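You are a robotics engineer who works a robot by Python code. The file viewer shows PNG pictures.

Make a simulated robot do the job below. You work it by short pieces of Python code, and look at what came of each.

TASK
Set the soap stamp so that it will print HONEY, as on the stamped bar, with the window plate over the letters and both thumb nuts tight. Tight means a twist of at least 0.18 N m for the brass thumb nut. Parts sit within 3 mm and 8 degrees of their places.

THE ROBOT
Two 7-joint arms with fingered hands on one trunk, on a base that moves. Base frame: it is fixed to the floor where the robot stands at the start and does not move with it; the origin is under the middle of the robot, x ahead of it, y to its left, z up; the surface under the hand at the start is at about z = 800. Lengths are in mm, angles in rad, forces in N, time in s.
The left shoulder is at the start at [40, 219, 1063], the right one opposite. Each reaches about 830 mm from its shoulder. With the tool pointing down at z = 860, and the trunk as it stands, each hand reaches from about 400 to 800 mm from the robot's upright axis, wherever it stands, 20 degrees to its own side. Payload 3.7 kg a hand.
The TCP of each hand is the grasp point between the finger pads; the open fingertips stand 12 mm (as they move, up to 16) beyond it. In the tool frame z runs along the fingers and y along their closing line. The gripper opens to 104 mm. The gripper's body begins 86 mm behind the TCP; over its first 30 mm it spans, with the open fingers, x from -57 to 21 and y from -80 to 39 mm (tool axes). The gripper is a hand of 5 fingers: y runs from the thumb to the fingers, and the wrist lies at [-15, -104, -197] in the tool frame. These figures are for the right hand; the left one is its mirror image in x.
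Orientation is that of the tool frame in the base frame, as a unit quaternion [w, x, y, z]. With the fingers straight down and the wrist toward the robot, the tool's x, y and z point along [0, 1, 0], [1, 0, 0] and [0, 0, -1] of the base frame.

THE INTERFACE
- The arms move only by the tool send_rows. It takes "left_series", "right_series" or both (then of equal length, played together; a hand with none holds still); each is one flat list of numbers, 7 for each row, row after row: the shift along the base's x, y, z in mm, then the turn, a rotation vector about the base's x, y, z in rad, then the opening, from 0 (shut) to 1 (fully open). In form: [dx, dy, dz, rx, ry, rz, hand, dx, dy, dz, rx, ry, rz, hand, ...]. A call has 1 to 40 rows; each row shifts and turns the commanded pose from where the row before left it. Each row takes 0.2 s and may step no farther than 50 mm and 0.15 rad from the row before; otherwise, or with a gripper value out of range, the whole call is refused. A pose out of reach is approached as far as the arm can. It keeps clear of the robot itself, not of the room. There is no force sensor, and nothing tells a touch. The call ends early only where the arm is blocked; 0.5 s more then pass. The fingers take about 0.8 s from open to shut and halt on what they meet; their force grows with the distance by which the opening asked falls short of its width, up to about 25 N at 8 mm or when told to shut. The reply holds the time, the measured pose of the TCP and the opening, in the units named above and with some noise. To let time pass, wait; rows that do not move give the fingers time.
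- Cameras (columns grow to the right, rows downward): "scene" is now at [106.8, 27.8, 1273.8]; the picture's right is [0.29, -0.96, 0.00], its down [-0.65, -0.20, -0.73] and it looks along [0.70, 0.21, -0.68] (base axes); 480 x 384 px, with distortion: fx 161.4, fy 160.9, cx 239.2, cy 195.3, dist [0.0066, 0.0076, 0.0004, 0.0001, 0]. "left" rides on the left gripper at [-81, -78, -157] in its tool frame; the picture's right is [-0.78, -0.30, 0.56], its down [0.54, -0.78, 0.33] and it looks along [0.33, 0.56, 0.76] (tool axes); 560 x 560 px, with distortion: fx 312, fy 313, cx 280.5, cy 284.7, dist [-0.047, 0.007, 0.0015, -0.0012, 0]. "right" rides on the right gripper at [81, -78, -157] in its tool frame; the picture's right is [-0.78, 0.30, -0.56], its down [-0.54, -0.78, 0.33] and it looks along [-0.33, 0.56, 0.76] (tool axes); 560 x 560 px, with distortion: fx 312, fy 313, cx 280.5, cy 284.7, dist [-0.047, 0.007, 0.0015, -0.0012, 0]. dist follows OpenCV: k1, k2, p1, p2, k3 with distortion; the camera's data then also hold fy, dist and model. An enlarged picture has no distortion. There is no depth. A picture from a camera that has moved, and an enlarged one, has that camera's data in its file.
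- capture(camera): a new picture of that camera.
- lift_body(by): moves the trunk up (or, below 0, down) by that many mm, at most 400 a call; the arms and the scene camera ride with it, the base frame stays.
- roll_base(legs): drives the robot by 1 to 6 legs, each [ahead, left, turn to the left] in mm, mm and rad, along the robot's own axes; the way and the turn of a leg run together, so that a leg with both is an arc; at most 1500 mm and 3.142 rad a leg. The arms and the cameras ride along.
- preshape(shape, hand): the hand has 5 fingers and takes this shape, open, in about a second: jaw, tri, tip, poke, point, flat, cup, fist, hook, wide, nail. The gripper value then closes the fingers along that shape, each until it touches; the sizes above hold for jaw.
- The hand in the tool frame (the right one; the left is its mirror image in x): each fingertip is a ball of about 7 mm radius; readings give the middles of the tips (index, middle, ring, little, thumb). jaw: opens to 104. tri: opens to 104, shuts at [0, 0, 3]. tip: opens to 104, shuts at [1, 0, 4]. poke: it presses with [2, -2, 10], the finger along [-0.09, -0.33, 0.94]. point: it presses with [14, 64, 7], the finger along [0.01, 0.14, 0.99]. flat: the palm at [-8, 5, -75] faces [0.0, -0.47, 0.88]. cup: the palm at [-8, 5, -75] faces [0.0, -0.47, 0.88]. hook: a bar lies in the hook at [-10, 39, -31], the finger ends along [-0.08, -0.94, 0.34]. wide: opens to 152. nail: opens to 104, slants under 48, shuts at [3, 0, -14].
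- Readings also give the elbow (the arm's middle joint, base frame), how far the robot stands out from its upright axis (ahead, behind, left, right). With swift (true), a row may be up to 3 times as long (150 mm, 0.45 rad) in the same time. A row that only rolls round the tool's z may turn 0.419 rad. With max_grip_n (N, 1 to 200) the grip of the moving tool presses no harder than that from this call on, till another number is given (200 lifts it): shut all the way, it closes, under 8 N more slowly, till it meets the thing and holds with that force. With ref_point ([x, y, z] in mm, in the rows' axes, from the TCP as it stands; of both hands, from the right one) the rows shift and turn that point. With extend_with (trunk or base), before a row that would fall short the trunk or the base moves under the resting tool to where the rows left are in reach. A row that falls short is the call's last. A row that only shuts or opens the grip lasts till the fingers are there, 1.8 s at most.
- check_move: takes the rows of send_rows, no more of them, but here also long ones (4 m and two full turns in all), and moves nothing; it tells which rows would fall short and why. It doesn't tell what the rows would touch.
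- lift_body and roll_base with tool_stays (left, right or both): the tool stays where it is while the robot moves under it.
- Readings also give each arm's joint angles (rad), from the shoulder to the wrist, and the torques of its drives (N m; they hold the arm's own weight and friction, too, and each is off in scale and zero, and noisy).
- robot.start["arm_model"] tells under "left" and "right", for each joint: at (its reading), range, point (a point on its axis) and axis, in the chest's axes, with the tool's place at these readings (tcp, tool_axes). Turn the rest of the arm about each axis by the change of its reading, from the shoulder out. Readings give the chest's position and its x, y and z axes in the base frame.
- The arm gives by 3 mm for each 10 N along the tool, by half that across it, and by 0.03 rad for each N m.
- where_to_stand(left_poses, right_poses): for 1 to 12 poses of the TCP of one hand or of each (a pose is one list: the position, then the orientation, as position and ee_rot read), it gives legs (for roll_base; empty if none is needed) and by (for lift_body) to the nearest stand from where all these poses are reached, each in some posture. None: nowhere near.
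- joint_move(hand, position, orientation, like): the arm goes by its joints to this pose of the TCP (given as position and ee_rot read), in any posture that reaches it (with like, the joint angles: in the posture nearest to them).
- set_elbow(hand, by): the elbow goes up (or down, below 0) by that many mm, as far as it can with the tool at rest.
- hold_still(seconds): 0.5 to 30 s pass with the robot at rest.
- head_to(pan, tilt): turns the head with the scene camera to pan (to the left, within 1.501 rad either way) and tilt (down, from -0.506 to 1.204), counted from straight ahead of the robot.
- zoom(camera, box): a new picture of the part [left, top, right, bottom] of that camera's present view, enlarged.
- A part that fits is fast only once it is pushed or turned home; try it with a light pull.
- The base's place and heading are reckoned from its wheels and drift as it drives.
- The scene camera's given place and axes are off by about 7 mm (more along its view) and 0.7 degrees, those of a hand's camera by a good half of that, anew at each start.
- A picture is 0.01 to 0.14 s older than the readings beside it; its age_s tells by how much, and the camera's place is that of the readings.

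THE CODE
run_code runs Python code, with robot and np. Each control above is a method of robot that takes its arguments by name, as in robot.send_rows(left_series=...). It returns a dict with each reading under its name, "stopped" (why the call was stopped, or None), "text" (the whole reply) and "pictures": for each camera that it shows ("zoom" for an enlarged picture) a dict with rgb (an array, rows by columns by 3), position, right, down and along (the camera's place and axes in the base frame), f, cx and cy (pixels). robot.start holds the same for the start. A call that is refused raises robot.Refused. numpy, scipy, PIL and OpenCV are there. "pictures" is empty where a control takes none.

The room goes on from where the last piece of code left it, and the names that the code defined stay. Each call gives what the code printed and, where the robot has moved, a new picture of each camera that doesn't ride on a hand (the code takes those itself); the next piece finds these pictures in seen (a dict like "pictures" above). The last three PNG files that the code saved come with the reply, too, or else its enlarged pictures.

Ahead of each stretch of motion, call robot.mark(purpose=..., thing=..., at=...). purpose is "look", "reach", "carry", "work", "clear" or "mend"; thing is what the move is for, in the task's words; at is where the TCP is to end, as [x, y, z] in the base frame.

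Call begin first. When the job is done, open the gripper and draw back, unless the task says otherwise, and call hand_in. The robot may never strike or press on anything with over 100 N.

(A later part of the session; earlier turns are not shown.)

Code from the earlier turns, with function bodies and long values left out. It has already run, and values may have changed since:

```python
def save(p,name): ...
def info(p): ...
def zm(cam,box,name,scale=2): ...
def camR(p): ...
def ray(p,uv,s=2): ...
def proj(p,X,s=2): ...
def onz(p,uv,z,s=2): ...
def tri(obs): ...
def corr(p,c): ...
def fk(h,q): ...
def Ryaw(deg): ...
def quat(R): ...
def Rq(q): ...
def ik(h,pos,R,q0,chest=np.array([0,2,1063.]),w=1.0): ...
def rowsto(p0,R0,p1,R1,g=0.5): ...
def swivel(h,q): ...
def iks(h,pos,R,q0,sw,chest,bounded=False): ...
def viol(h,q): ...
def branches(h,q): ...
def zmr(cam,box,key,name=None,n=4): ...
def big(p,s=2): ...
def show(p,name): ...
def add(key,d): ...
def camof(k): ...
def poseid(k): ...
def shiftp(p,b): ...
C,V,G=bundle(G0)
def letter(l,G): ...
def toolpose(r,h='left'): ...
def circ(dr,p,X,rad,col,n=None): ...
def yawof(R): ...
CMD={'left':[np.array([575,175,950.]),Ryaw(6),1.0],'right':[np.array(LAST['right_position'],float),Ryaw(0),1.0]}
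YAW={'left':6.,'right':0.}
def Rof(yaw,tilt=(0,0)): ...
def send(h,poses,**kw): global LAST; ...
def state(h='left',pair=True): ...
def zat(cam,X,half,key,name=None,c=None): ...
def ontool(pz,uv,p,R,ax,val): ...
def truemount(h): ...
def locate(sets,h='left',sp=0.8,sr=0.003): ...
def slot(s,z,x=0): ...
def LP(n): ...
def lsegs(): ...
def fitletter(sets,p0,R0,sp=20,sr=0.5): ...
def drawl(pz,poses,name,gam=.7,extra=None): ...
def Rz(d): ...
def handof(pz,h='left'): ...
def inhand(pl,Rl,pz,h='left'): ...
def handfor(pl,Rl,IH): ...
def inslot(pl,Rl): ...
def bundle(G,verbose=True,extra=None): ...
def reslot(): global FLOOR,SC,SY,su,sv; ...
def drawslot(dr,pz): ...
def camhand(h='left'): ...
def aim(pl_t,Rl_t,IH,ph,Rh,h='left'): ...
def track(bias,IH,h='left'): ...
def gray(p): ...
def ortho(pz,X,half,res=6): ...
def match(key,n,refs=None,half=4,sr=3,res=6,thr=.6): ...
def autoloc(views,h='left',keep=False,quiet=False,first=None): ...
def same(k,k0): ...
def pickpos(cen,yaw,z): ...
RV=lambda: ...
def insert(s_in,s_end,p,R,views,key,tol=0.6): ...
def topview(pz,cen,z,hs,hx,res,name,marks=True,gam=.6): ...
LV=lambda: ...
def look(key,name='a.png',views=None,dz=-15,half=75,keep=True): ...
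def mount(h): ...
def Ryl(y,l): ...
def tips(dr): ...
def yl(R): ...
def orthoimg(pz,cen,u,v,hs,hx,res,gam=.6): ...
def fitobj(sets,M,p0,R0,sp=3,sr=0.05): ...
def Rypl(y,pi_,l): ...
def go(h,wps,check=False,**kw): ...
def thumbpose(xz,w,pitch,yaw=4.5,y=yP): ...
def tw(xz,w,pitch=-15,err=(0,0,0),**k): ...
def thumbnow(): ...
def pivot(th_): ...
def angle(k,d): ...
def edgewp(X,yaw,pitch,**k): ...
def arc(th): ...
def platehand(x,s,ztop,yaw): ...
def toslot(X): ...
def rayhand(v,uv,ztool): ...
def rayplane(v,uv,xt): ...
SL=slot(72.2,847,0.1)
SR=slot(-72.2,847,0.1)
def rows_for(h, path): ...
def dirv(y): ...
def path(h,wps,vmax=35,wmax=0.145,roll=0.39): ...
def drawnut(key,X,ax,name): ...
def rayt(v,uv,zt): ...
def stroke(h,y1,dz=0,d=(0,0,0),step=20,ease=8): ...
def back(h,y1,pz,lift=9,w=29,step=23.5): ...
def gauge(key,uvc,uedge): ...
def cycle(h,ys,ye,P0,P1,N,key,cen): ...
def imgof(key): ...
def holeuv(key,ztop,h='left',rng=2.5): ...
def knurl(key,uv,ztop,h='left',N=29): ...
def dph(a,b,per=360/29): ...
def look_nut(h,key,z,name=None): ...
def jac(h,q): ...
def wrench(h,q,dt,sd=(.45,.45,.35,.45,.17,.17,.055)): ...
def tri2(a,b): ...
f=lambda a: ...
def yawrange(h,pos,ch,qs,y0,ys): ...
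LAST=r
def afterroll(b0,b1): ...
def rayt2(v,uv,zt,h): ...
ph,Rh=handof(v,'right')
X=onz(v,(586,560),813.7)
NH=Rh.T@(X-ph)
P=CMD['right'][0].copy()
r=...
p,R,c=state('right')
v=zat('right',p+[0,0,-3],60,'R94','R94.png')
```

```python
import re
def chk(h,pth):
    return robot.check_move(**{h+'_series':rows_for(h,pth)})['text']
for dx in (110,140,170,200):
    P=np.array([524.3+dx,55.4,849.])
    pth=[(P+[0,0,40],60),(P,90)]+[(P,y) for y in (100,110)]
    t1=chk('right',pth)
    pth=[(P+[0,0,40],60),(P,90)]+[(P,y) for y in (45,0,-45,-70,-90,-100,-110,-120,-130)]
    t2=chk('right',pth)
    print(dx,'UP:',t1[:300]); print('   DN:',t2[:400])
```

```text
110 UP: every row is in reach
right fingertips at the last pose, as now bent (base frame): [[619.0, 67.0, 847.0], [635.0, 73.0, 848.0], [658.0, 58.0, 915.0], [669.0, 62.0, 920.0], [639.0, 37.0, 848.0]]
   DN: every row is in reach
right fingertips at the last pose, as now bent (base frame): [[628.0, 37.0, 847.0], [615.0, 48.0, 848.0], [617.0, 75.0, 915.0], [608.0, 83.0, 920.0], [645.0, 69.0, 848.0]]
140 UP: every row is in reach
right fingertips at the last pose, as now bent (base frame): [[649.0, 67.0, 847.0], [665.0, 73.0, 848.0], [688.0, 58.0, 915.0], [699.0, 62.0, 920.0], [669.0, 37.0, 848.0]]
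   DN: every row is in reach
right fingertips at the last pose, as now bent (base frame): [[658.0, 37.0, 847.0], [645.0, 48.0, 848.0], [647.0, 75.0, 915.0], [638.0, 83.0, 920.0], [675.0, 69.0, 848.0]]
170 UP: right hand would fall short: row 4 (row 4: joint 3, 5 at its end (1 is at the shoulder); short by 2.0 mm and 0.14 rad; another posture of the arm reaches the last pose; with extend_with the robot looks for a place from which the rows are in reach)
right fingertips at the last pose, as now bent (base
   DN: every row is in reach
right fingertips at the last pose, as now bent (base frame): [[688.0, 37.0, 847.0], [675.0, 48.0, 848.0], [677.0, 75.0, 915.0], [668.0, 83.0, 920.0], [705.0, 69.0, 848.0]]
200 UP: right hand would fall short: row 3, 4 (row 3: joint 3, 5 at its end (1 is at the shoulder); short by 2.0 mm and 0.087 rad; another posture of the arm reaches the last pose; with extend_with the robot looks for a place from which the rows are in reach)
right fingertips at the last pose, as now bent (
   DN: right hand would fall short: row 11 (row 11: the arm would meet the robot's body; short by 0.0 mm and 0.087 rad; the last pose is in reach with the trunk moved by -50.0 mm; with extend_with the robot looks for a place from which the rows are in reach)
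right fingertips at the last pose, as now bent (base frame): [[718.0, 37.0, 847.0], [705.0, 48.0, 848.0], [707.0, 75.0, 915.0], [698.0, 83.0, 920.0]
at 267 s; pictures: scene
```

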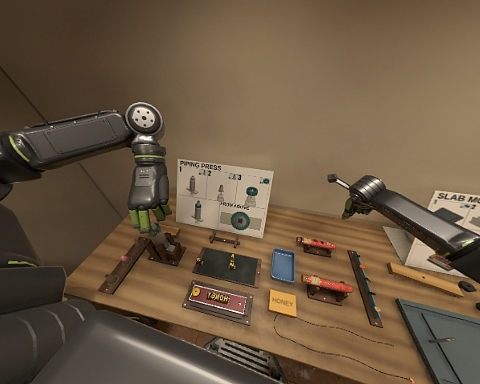

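```python
b0=np.array(LAST['robot x, y, heading'],float)
r=robot.roll_base(legs=[[-140,0,0]]); LAST=r
b1=np.array(r['robot x, y, heading'],float); print(b0,b1,r['stopped'],r['right_position'],r['right_gripper_width'])
afterroll(b0,b1); print(CMD['right'][0],YAW)
P=CMD['right'][0].copy()
T=np.array([524.3,55.4,885.])
wps=[dict(p=P+(T-P)*[.04,.04,0],yaw=-31,n=1),dict(p=np.r_[(P+(T-P)*.88)[:2],925],yaw=82,n=14),dict(p=np.r_[(P+(T-P)*.96)[:2],910],yaw=89.5,n=1),dict(p=T+[0,0,10],yaw=95,n=1),dict(p=T,n=1),dict(n=1)]
go('right',wps,check=True)
```

```text
[285.3    1.6   -0.01] [147.7    1.    -0.01] None [775.8, -280.6, 938.5] 19.0
[ 776.44 -279.26  937.6 ] {'left': np.float64(-160.45836623610467), 'right': np.float64(-36.11459155902617)}
right hand would fall short: row 14, 15, 16, 17 (row 14: joint 7 at its end (1 is at the shoulder); short by 5.0 mm and 0.035 rad; another posture of the arm reaches the last pose; with extend_with the robot looks for a place from which the rows are in reach)
right fingertips at the last pose, as now bent (base frame): [[514.0, 69.0, 883.0], [531.0, 71.0, 882.0], [548.0, 51.0, 951.0], [560.0, 51.0, 956.0], [526.0, 35
at 269 s; pictures: scene
```

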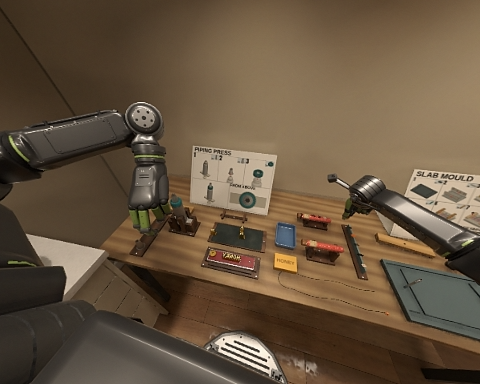

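```python
p,R,c=state('right'); print(LAST['right_fingertips'])
v=zat('right',p+[0,0,-3],60,'R95','R95.png')
for y1,y2 in [(60,80),(60,90),(45,90),(45,100),(30,90)]:
    wps=[dict(p=P+(T-P)*[.04,.04,0],yaw=-31,n=1),dict(p=np.r_[(P+(T-P)*.88)[:2],925],yaw=y1,n=12),dict(p=np.r_[(P+(T-P)*.96)[:2],910],yaw=y1+8,n=1),dict(p=T,yaw=y2,n=max(2,int(np.ceil((y2-y1-8)/8)))),dict(p=T-[0,0,36],n=2)]
    print(y1,y2); go('right',wps,check=True)
```

```text
right t 268.7 cmd [ 776.44 -279.26  937.6 ] -36.11 | cam-derived [ 775.38 -281.94  939.49] -36.18 tilt [-0.06 -0.2 ] | read [775.8, -280.6, 938.5] w 19.0 tips [7.5, 15.9, 4.0] [-0.9, -18.9, 3.1]
[[7.5, 15.9, 4.0], [-7.9, 16.7, 5.2], [-24.8, -5.2, -64.4], [-36.9, -6.0, -68.3], [-0.9, -18.9, 3.1]]
60 80
every row is in reach
right fingertips at the last pose, as now bent (base frame): [[518.0, 71.0, 847.0], [535.0, 68.0, 846.0], [547.0, 44.0, 915.0], [558.0, 41.0, 920.0], [521.0, 35.0, 848.0]]
60 90
every row is in reach
right fingertips at the last pose, as now bent (base frame): [[515.0, 70.0, 847.0], [532.0, 70.0, 846.0], [548.0, 48.0, 915.0], [560.0, 47.0, 920.0], [524.0, 35.0, 848.0]]
45 90
every row is in reach
right fingertips at the last pose, as now bent (base frame): [[515.0, 70.0, 847.0], [532.0, 70.0, 846.0], [548.0, 48.0, 915.0], [560.0, 47.0, 920.0], [524.0, 35.0, 848.0]]
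45 100
every row is in reach
right fingertips at the last pose, as now bent (base frame): [[512.0, 68.0, 847.0], [529.0, 71.0, 846.0], [548.0, 53.0, 915.0], [560.0, 54.0, 920.0], [527.0, 35.0, 848.0]]
30 90
every row is in reach
right fingertips at the last pose, as now bent (base frame): [[516.0, 69.0, 847.0], [533.0, 69.0, 846.0], [548.0, 48.0, 915.0], [560.0, 47.0, 920.0], [524.0, 34.0, 848.0]]
at 269 s; pictures: scene, R95.png
```

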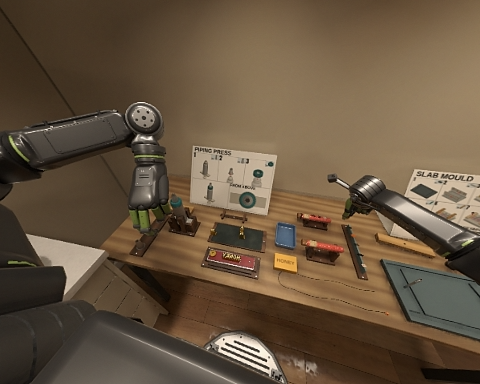

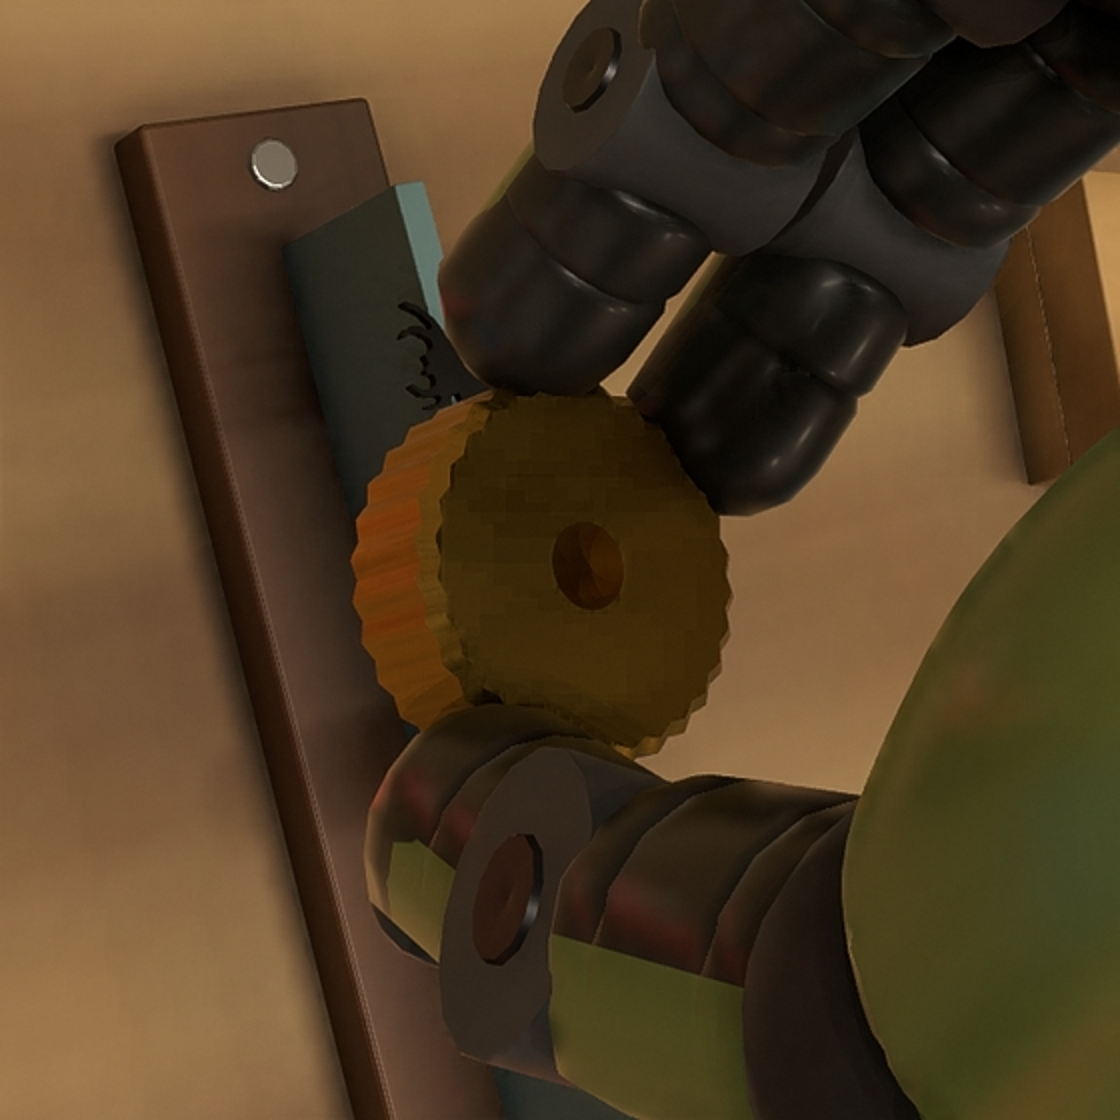

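```python
from PIL import Image
def crop(key,box,scale=2,gain=1.8):
    im=np.clip(imgof(key)*gain,0,255).astype(np.uint8); return Image.fromarray(im).crop(box).resize(((box[2]-box[0])*scale,(box[3]-box[1])*scale),Image.LANCZOS)
a=crop('R94',(320,350,770,800),2,2.2); b=crop('R95',(320,350,770,800),2,2.2)
W=Image.new('RGB',(1800,900)); W.paste(a,(0,0)); W.paste(b,(900,0)); W.save('cmp.png')
```

```text
at 269 s; pictures: cmp.png
```

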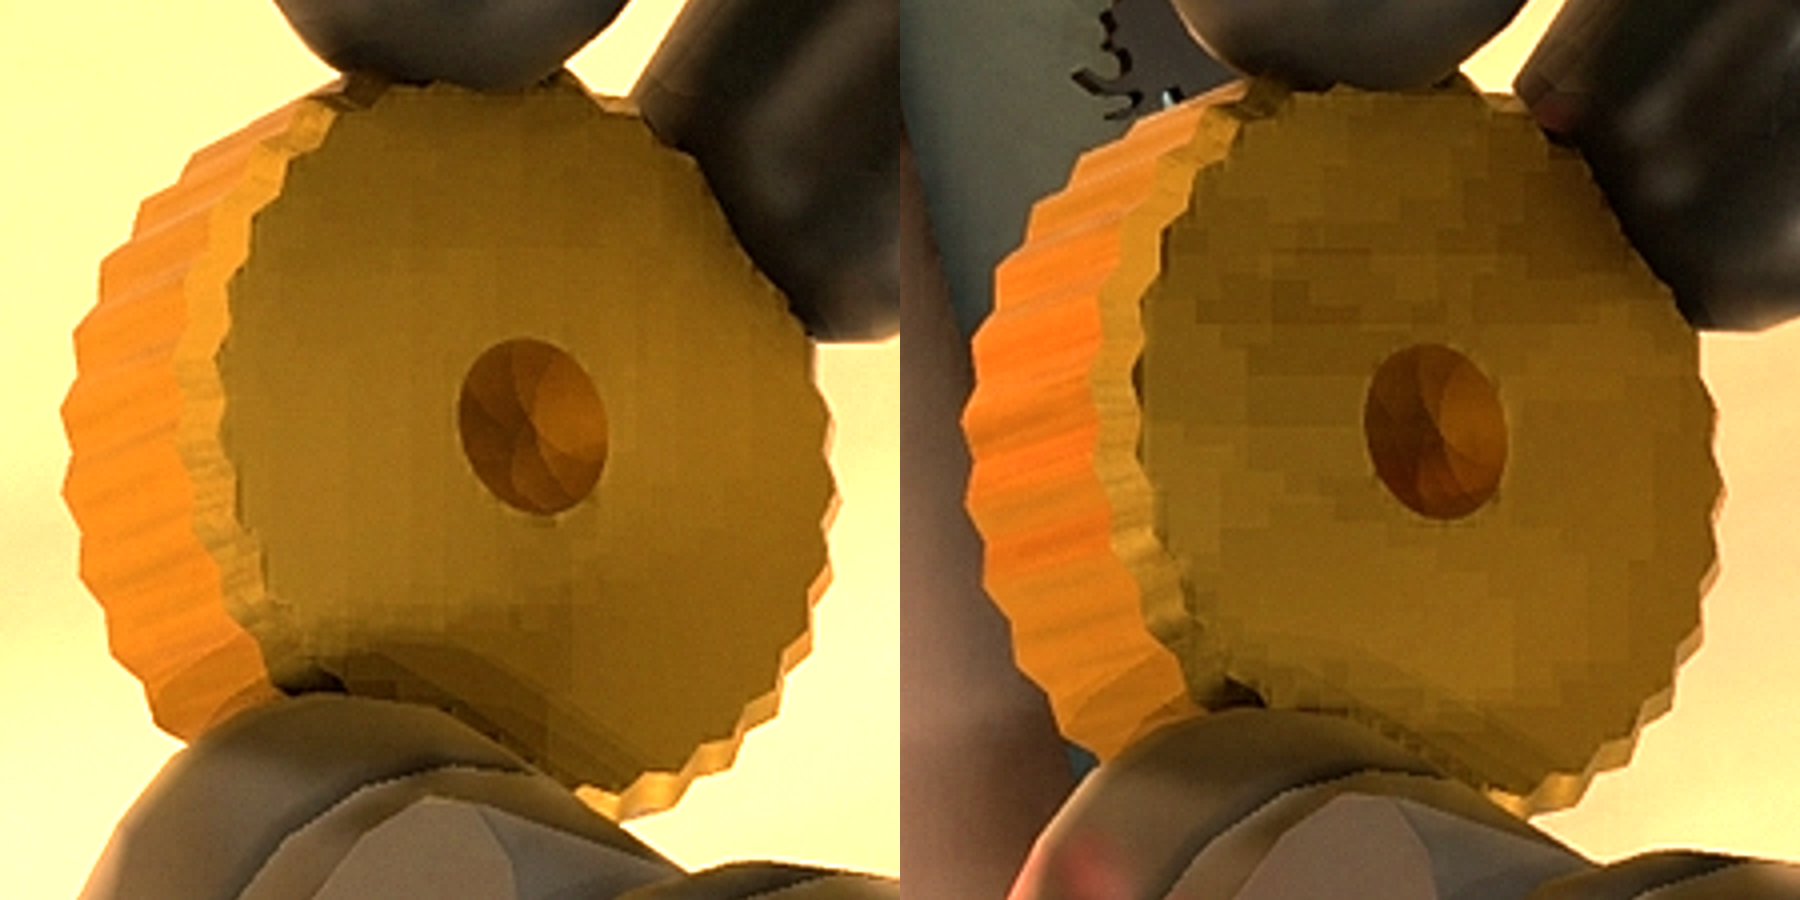

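```python
y1,y2=57,92
wps=[dict(p=P+(T-P)*[.04,.04,0],yaw=-31,n=1),dict(p=np.r_[(P+(T-P)*.86)[:2],920],yaw=y1,n=11),dict(p=np.r_[(P+(T-P)*.93)[:2],912],yaw=y1+8,n=1),dict(p=np.r_[(P+(T-P)*.975)[:2],903],yaw=y1+16,n=1),dict(p=T+[0,0,9],yaw=y1+24,n=1),dict(p=T+[0,0,2],yaw=y1+31,n=1),dict(p=T,yaw=y2,n=1)]
go('right',wps,check=True)
r=go('right',wps,max_grip_n=5)
p,R,c=state('right'); print(r['right_fingertips'],r['right_joint angles'],r['right_elbow'])
v=zat('right',p+[0,0,-3],60,'R96','R96.png',c=c)
v=zat('right',[522,75,836],130,'R97','R97.png',c=c)
v=zat('scene',[524,65,850],25,'S97','S97.png')
```

```text
every row is in reach
right fingertips at the last pose, as now bent (base frame): [[514.0, 69.0, 883.0], [531.0, 70.0, 882.0], [548.0, 49.0, 951.0], [560.0, 48.0, 956.0], [524.0, 34.0, 884.0]]
right t 273.7 cmd [524.3  55.4 885. ] 92.0 | cam-derived [521.65  54.45 887.78] 91.88 tilt [-0.12 -0.25] | read [522.5, 54.1, 888.3] w 20.1 tips [7.5, 15.9, 4.0] [0.3, -18.7, 3.1]
[[7.5, 15.9, 4.0], [-9.2, 15.8, 4.0], [-24.8, -5.2, -64.4], [-36.9, -6.0, -68.3], [0.3, -18.7, 3.1]] [1.984, 0.007, -2.55, 1.812, -2.468, -0.15, -2.054] [483.6, -214.7, 1323.4]
at 274 s; pictures: scene, R96.png, R97.png, S97.png
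```

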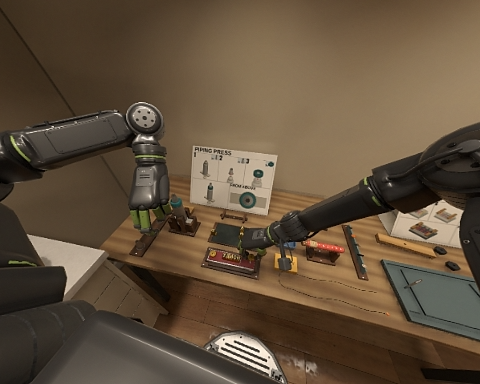

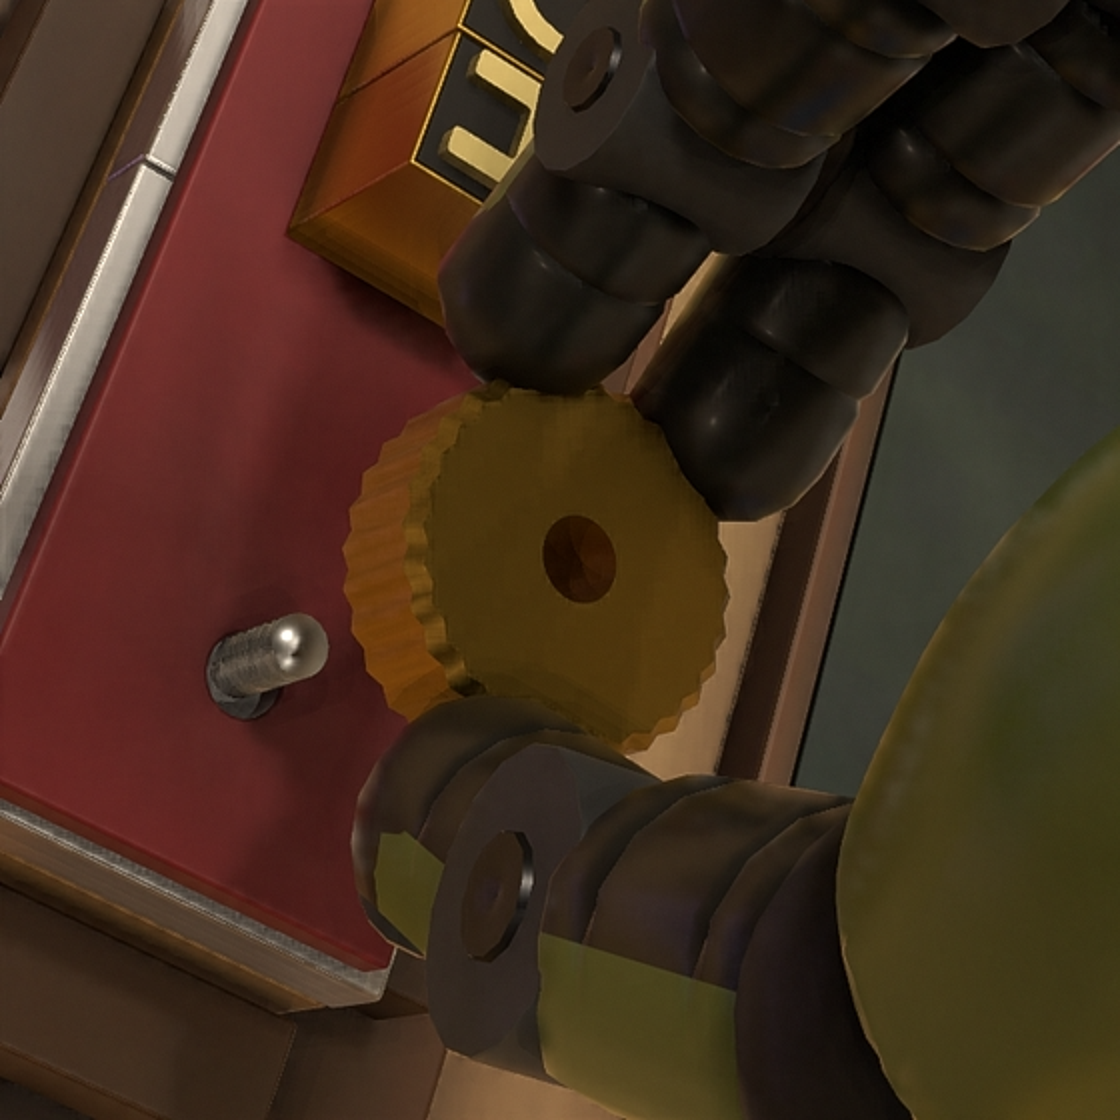

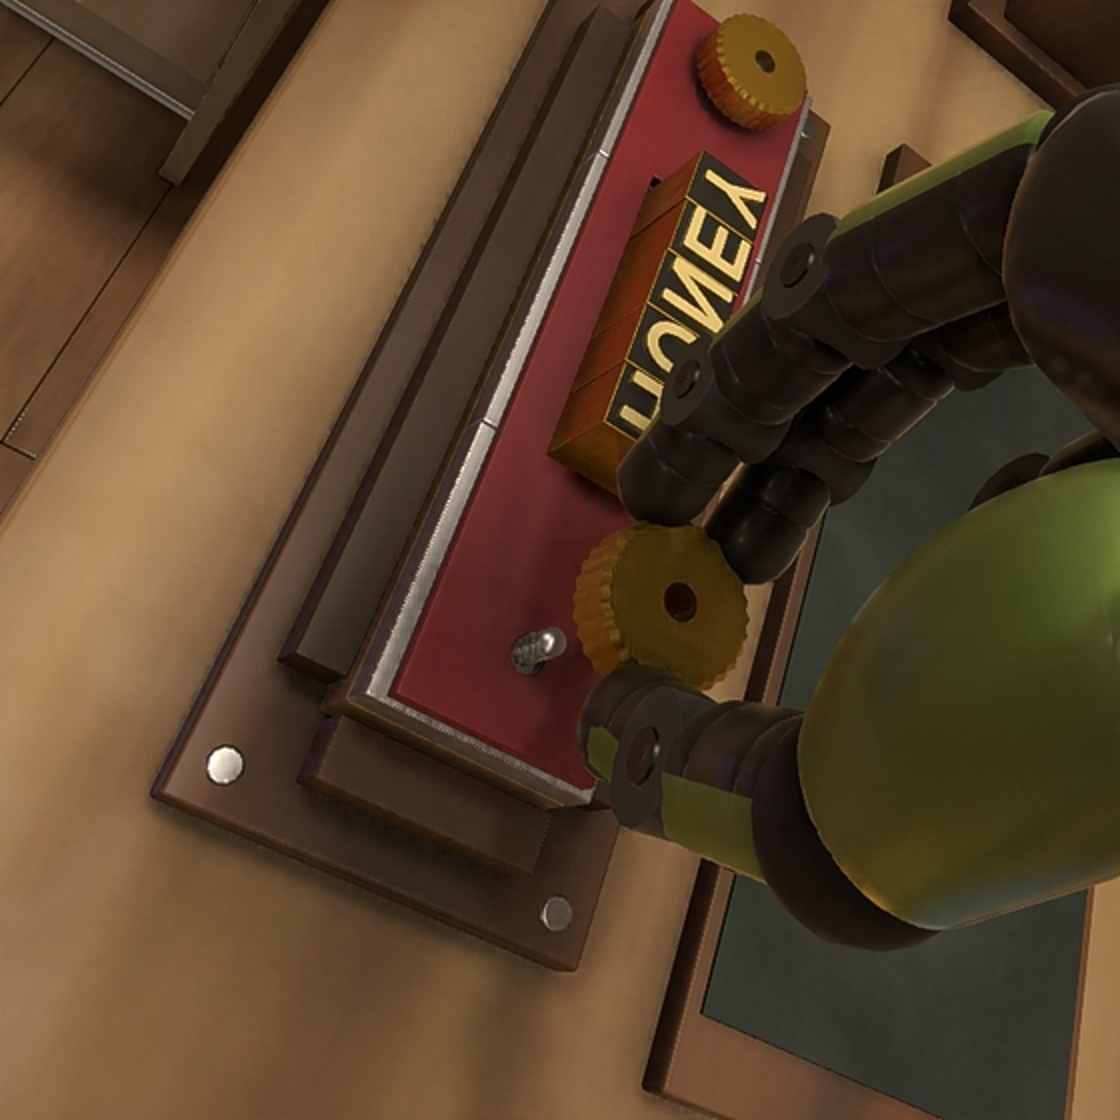

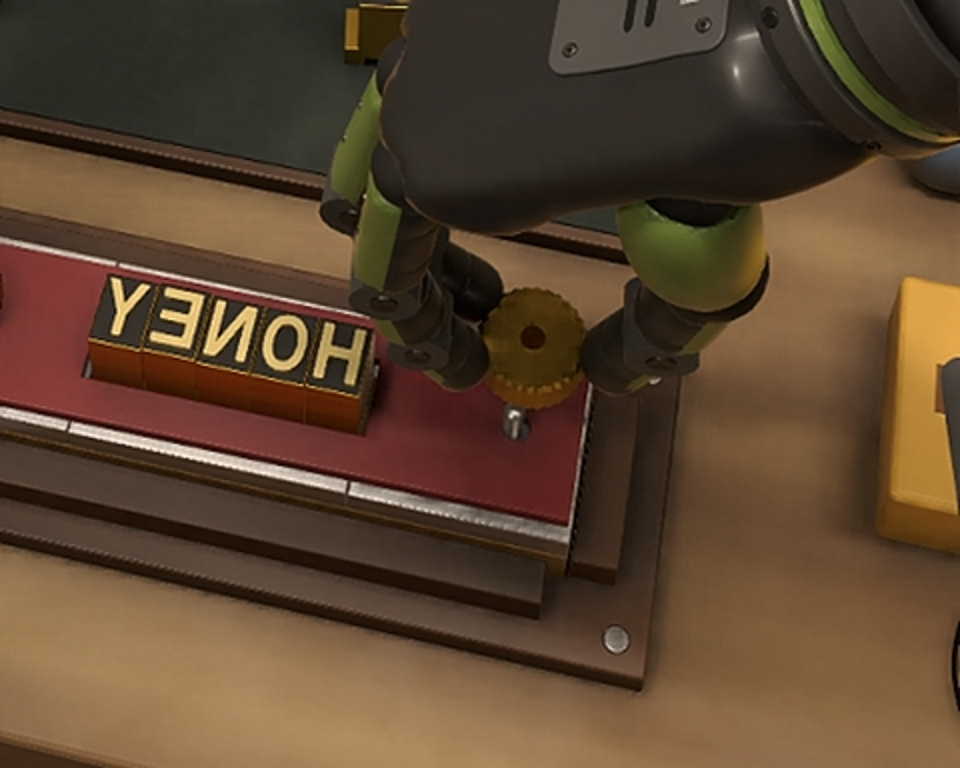

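```python
for k in ['rnr','rfr','enr','enl','hnr','hfr']: print(k,G[k],proj(V['R97'],G[k]))
pl,Rl=locate([('R97',{'rnr':(225,764),'rfr':(557,913),'enr':(487,422),'enl':(603,153)}),('R96',{'enr':(152,160)})],'right',sp=2.5,sr=0.006)
v=V['R96']; ph,Rh=handof(v,'right')
print('stud dome',onz(v,(297,645),844.4),'SR',SR)
print('plate hole',onz(v,(243,675),835.8))
for zt in (0,0.6,1.2):
    t=rayt2(v,(579,559),zt,'right'); print(zt,t,ph+Rh@t)
print('left nut',onz(V['R97'],(765,61),847.8),SL)
vs=V['S97']; print('scene: rnr',onz(vs,(616,638),G['rnr'][2])-G['rnr'],'stud',onz(vs,(514,413),844.4),'nut',onz(vs,(533,337),887.2))
t=rayt2(v,(579,559),0.6,'right'); drawnut('R96',ph+Rh@t,np.array([0,0,1.]),'n96.png')
```

```text
rnr [492.41  21.34 810.05] [[229.55 766.28]]
rfr [560.46  25.96 810.08] [[559.8  912.42]]
enr [499.13  90.58 831.77] [[485.69 426.93]]
enl [494.38 161.33 831.88] [[600.89 156.48]]
hnr [502.89  36.17 831.75] [[370.2  699.79]]
hfr [547.88  39.45 831.83] [[591.97 805.13]]
located [522.73  54.82 885.49] 92.2 tilt [ 0.05 -0.15] corr [-0.75  1.74  2.19] [ 0.2   0.07 -0.31] rms px 1.17
stud dome [523.63  55.74 844.4 ] SR [524.34  55.41 847.  ]
plate hole [523.96  54.83 835.8 ]
0 [ 0.16 -0.92  0.  ] [522.6   53.9  885.49]
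0.6 [-0.16 -0.62  0.6 ] [522.91  54.21 884.89]
1.2 [-0.48 -0.31  1.2 ] [523.22  54.52 884.29]
left nut [513.47 198.69 847.8 ] [514.7  199.49 847.  ]
scene: rnr [-1.35  0.05  0.  ] stud [522.09  55.91 844.4 ] nut [520.83  53.61 887.2 ]
at 274 s; pictures: n96.png
```

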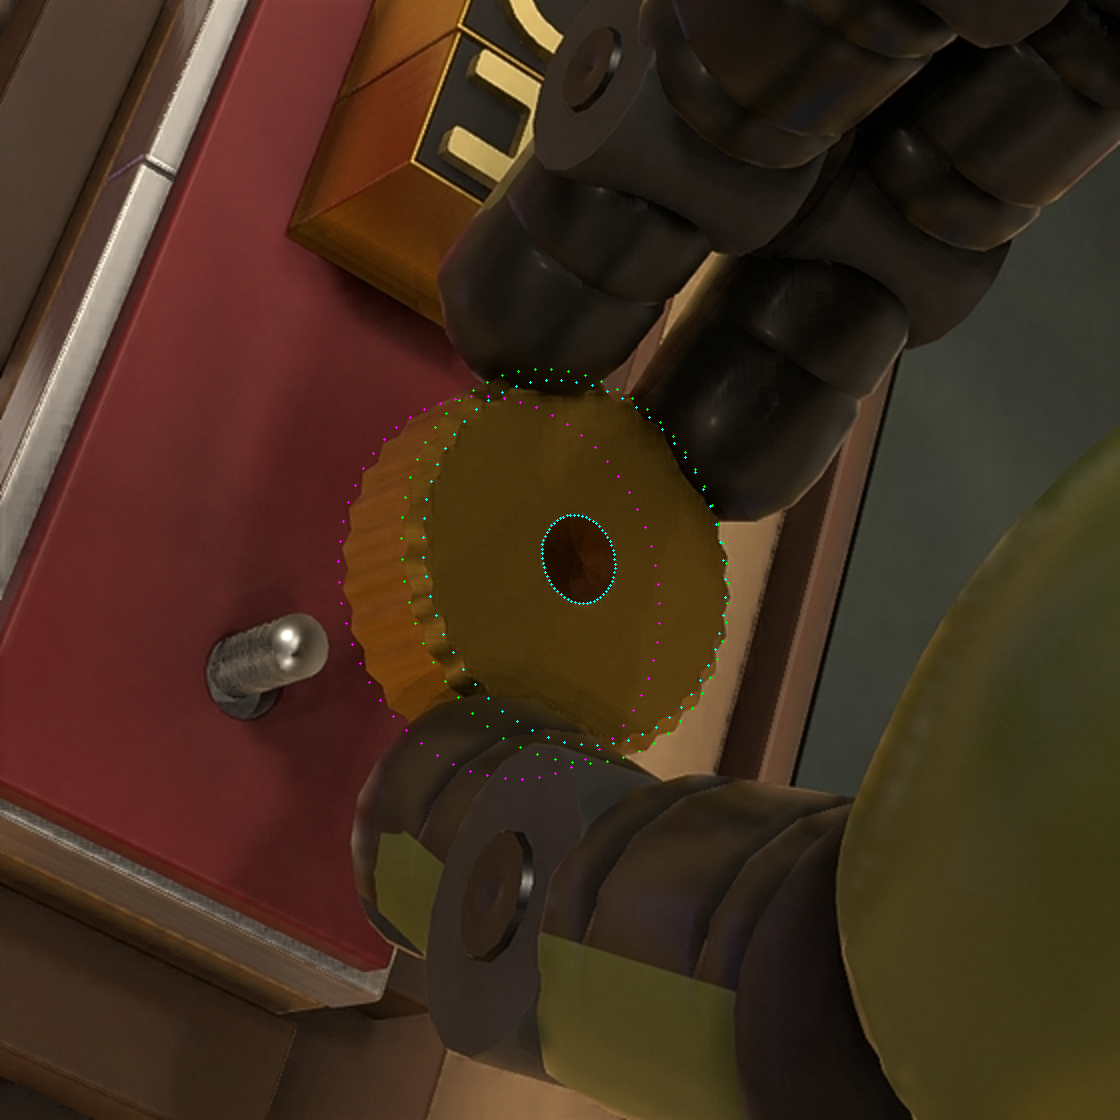

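```python
P=np.array([525.4,57.6,861.5])
r=go('right',[dict(p=P+[0,0,8],n=2),dict(p=P,n=1),dict(n=1)],max_grip_n=5)
p,R,c=state('right'); print(r['right_fingertips'],r['right_joint torques'])
v=zat('right',p+[0,0,-3],60,'R98','R98.png',c=c)
v=zat('right',[522,75,836],140,'R99','R99.png',c=c)
v=zat('scene',[524,65,850],25,'S99','S99.png')
```

```text
right t 275.0 cmd [525.4  57.6 861.5] 92.0 | cam-derived [522.85  56.04 863.83] 91.77 tilt [-0.03 -0.23] | read [522.3, 56.0, 862.6] w 18.9 tips [9.0, 16.0, 3.9] [0.3, -18.7, 3.1]
[[9.0, 16.0, 3.9], [-9.2, 15.8, 4.0], [-24.8, -5.2, -64.4], [-36.9, -6.0, -68.3], [0.3, -18.7, 3.1]] [13.32, 1.77, 4.54, -0.68, -0.07, -0.14, 0.05]
at 275 s; pictures: scene, R98.png, R99.png, S99.png
```

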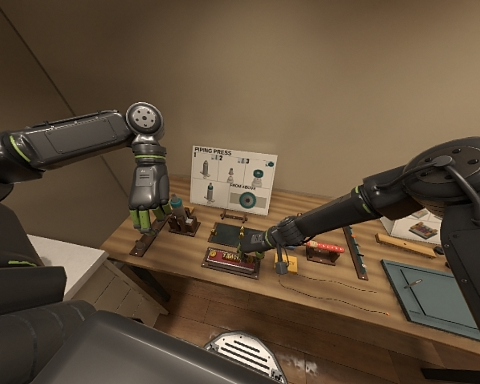

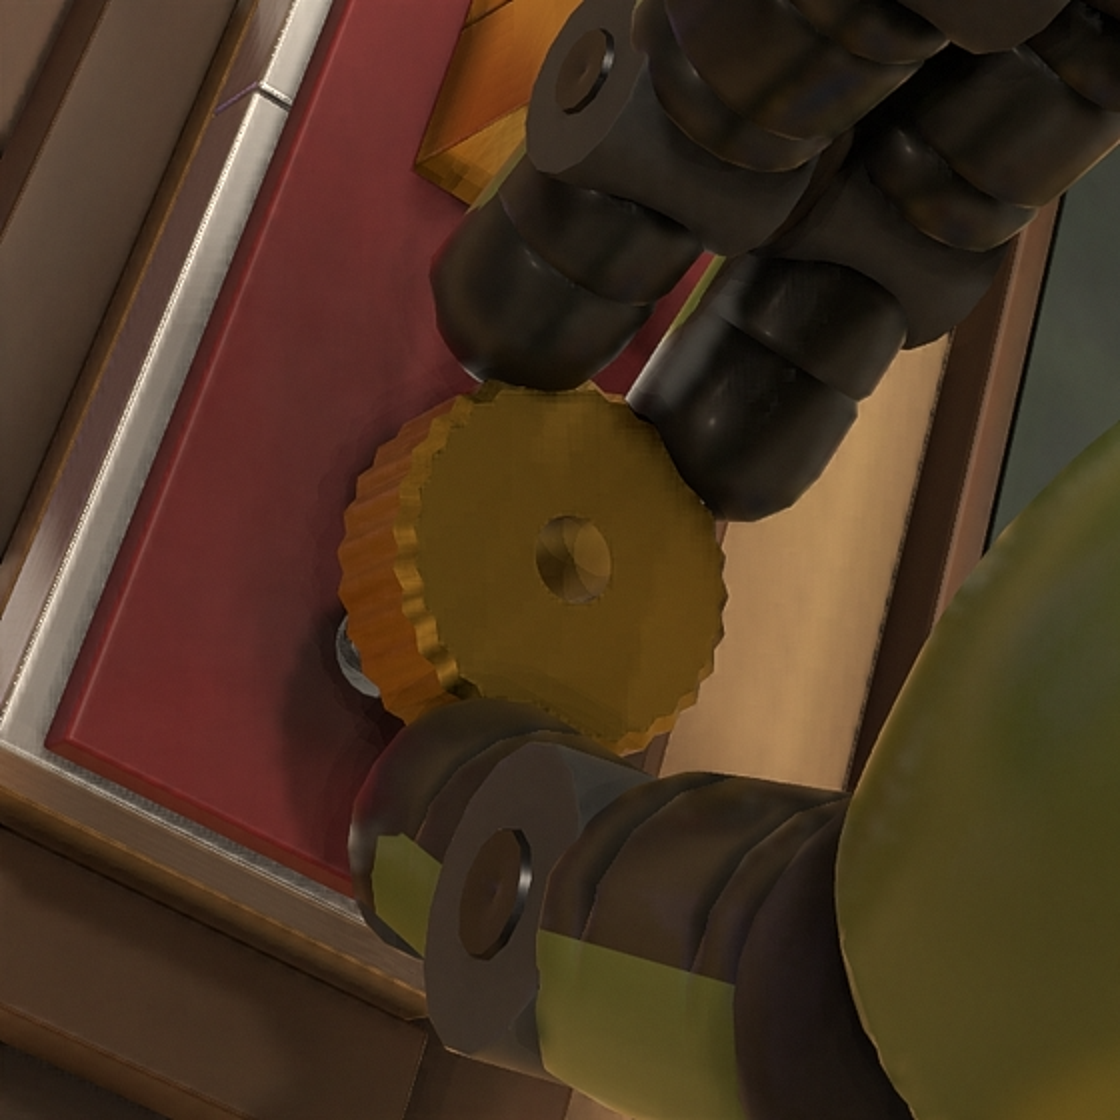

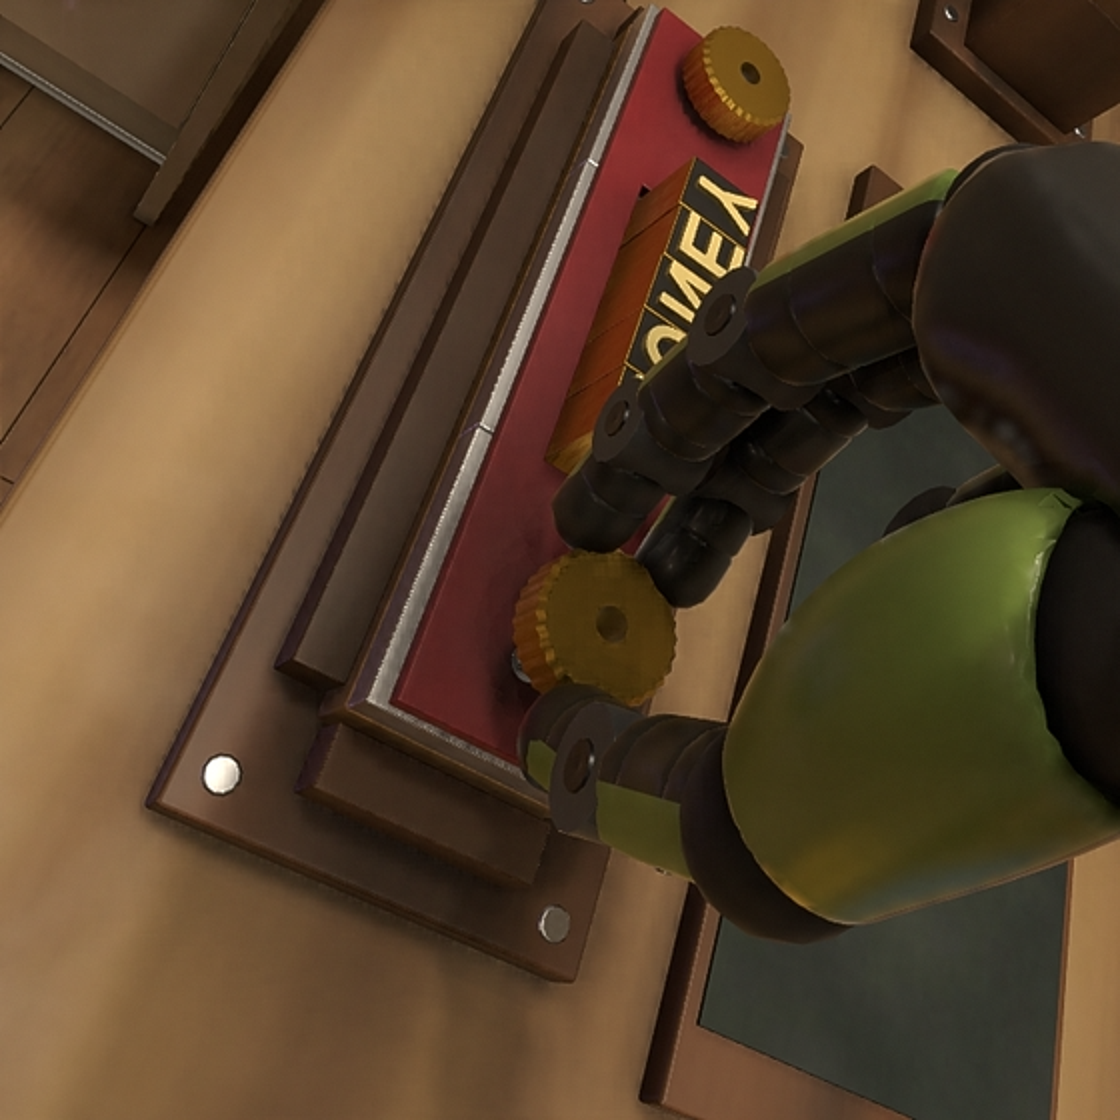

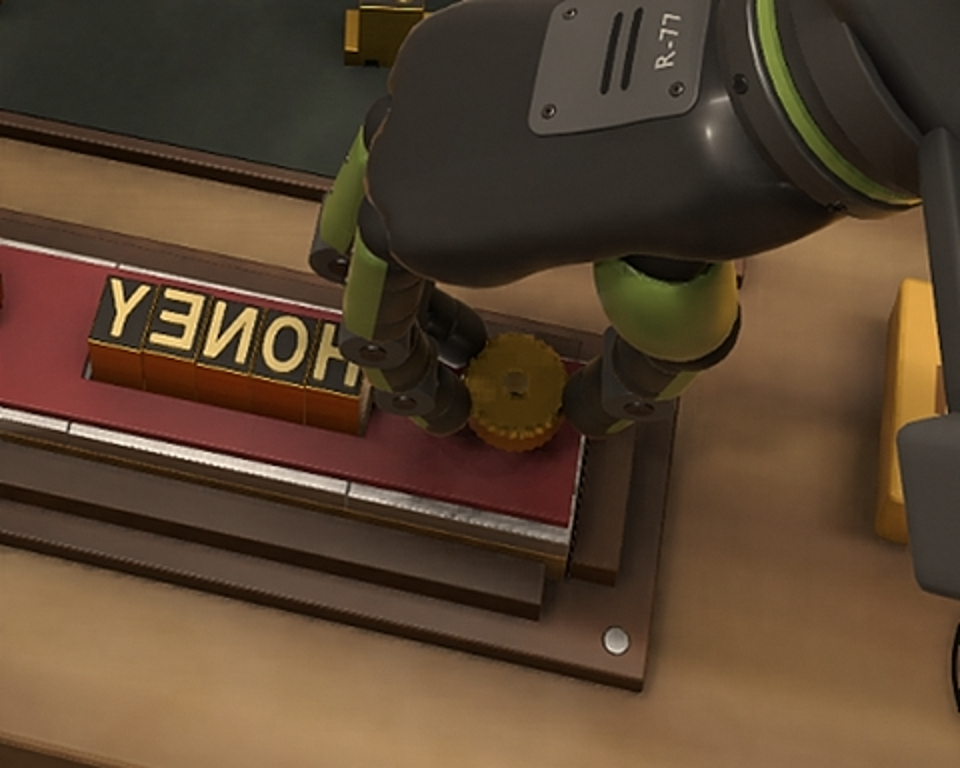

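```python
pl,Rl=locate([('R99',{'rnr':(222,774),'rfr':(554,923),'enr':(484,428),'enl':(593,163)}),('R98',{'enr':(268,94)})],'right',sp=2.5,sr=0.006)
v=V['R98']; ph,Rh=handof(v,'right')
for zt in (-1,0,0.6,1.2):
    t=rayt2(v,(574,560),zt,'right'); print(zt,t,ph+Rh@t)
print('plate corner',onz(v,(48,748),835.8),onz(V['R97'],(391,694),835.8))
print('stud tip proj',proj(v,[523.7,55.7,847]),proj(v,[523.96,54.83,835.8]))
vs=V['S99']; print('scene: rnr',onz(vs,(616,639),G['rnr'][2])-G['rnr'])
for z in (861,862,863.3): print(z,onz(vs,(516,382),z))
t=rayt2(v,(574,560),0.6,'right'); drawnut('R98',ph+Rh@t,np.array([0,0,1.]),'n98.png')
```

```text
located [523.35  57.54 861.81] 92.18 tilt [ 0.27 -0.28] corr [-0.76  0.13  2.49] [ 0.09  0.07 -0.49] rms px 0.89
-1 [ 1.   -1.65 -1.  ] [522.4   55.86 862.82]
0 [ 0.47 -1.14  0.  ] [522.92  56.38 861.82]
0.6 [ 0.15 -0.84  0.6 ] [523.23  56.69 861.22]
1.2 [-0.17 -0.54  1.2 ] [523.54  57.   860.62]
plate corner [504.65  36.58 835.8 ] [505.03  37.07 835.8 ]
stud tip proj [[459.18 613.19]] [[375.19 651.68]]
scene: rnr [-1.37  0.09  0.  ]
861 [522.07  56.45 861.  ]
862 [521.59  56.39 862.  ]
863.3 [520.96  56.33 863.3 ]
at 275 s; pictures: n98.png
```

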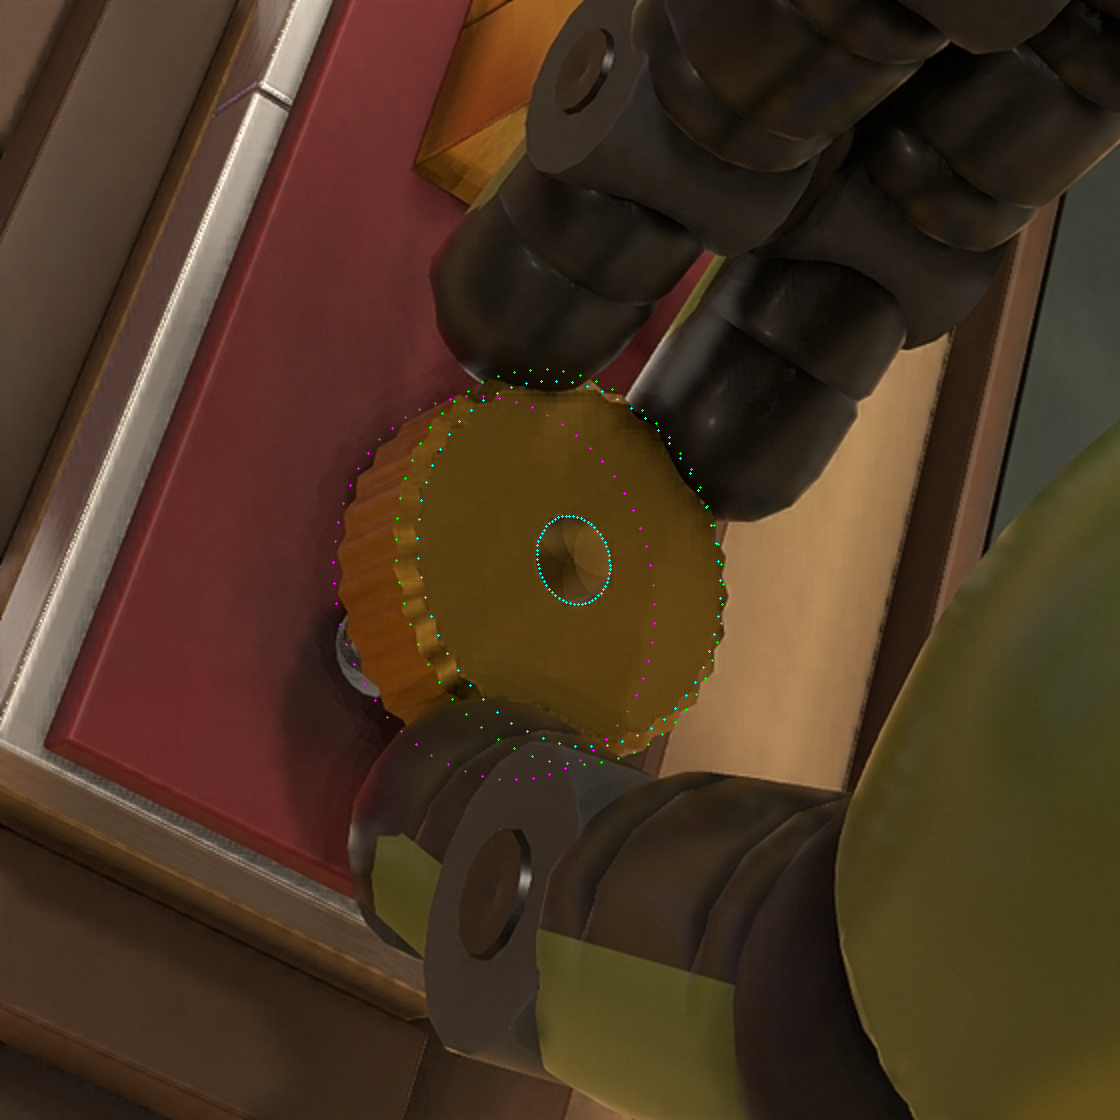

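```python
P=np.array([526.0,56.9,861.5])
r=go('right',[dict(p=P-[0,0,1],n=1),dict(p=P-[0,0,6],n=3),dict(p=P-[0,0,11.3],n=2),dict(n=1)],max_grip_n=5)
p,R,c=state('right'); print(r['right_fingertips'],r['right_joint torques'])
v=zat('right',p+[0,0,-3],60,'R100','R100.png',c=c)
v=zat('right',[522,75,836],140,'R101',None,c=c)
v=zat('scene',[524,65,850],25,'S101','S101.png')
```

```text
right t 276.4 cmd [526.   56.9 850.2] 92.0 | cam-derived [524.7   54.14 850.81] 91.85 tilt [-0.05 -0.16] | read [524.1, 55.0, 851.5] w 18.8 tips [9.0, 16.0, 3.9] [0.3, -18.7, 3.1]
[[9.0, 16.0, 3.9], [-9.2, 15.8, 4.0], [-24.8, -5.2, -64.4], [-36.9, -6.0, -68.3], [0.3, -18.7, 3.1]] [13.72, 2.09, 3.91, -0.72, -0.13, 0.09, -0.1]
at 276 s; pictures: scene, R100.png, S101.png
```

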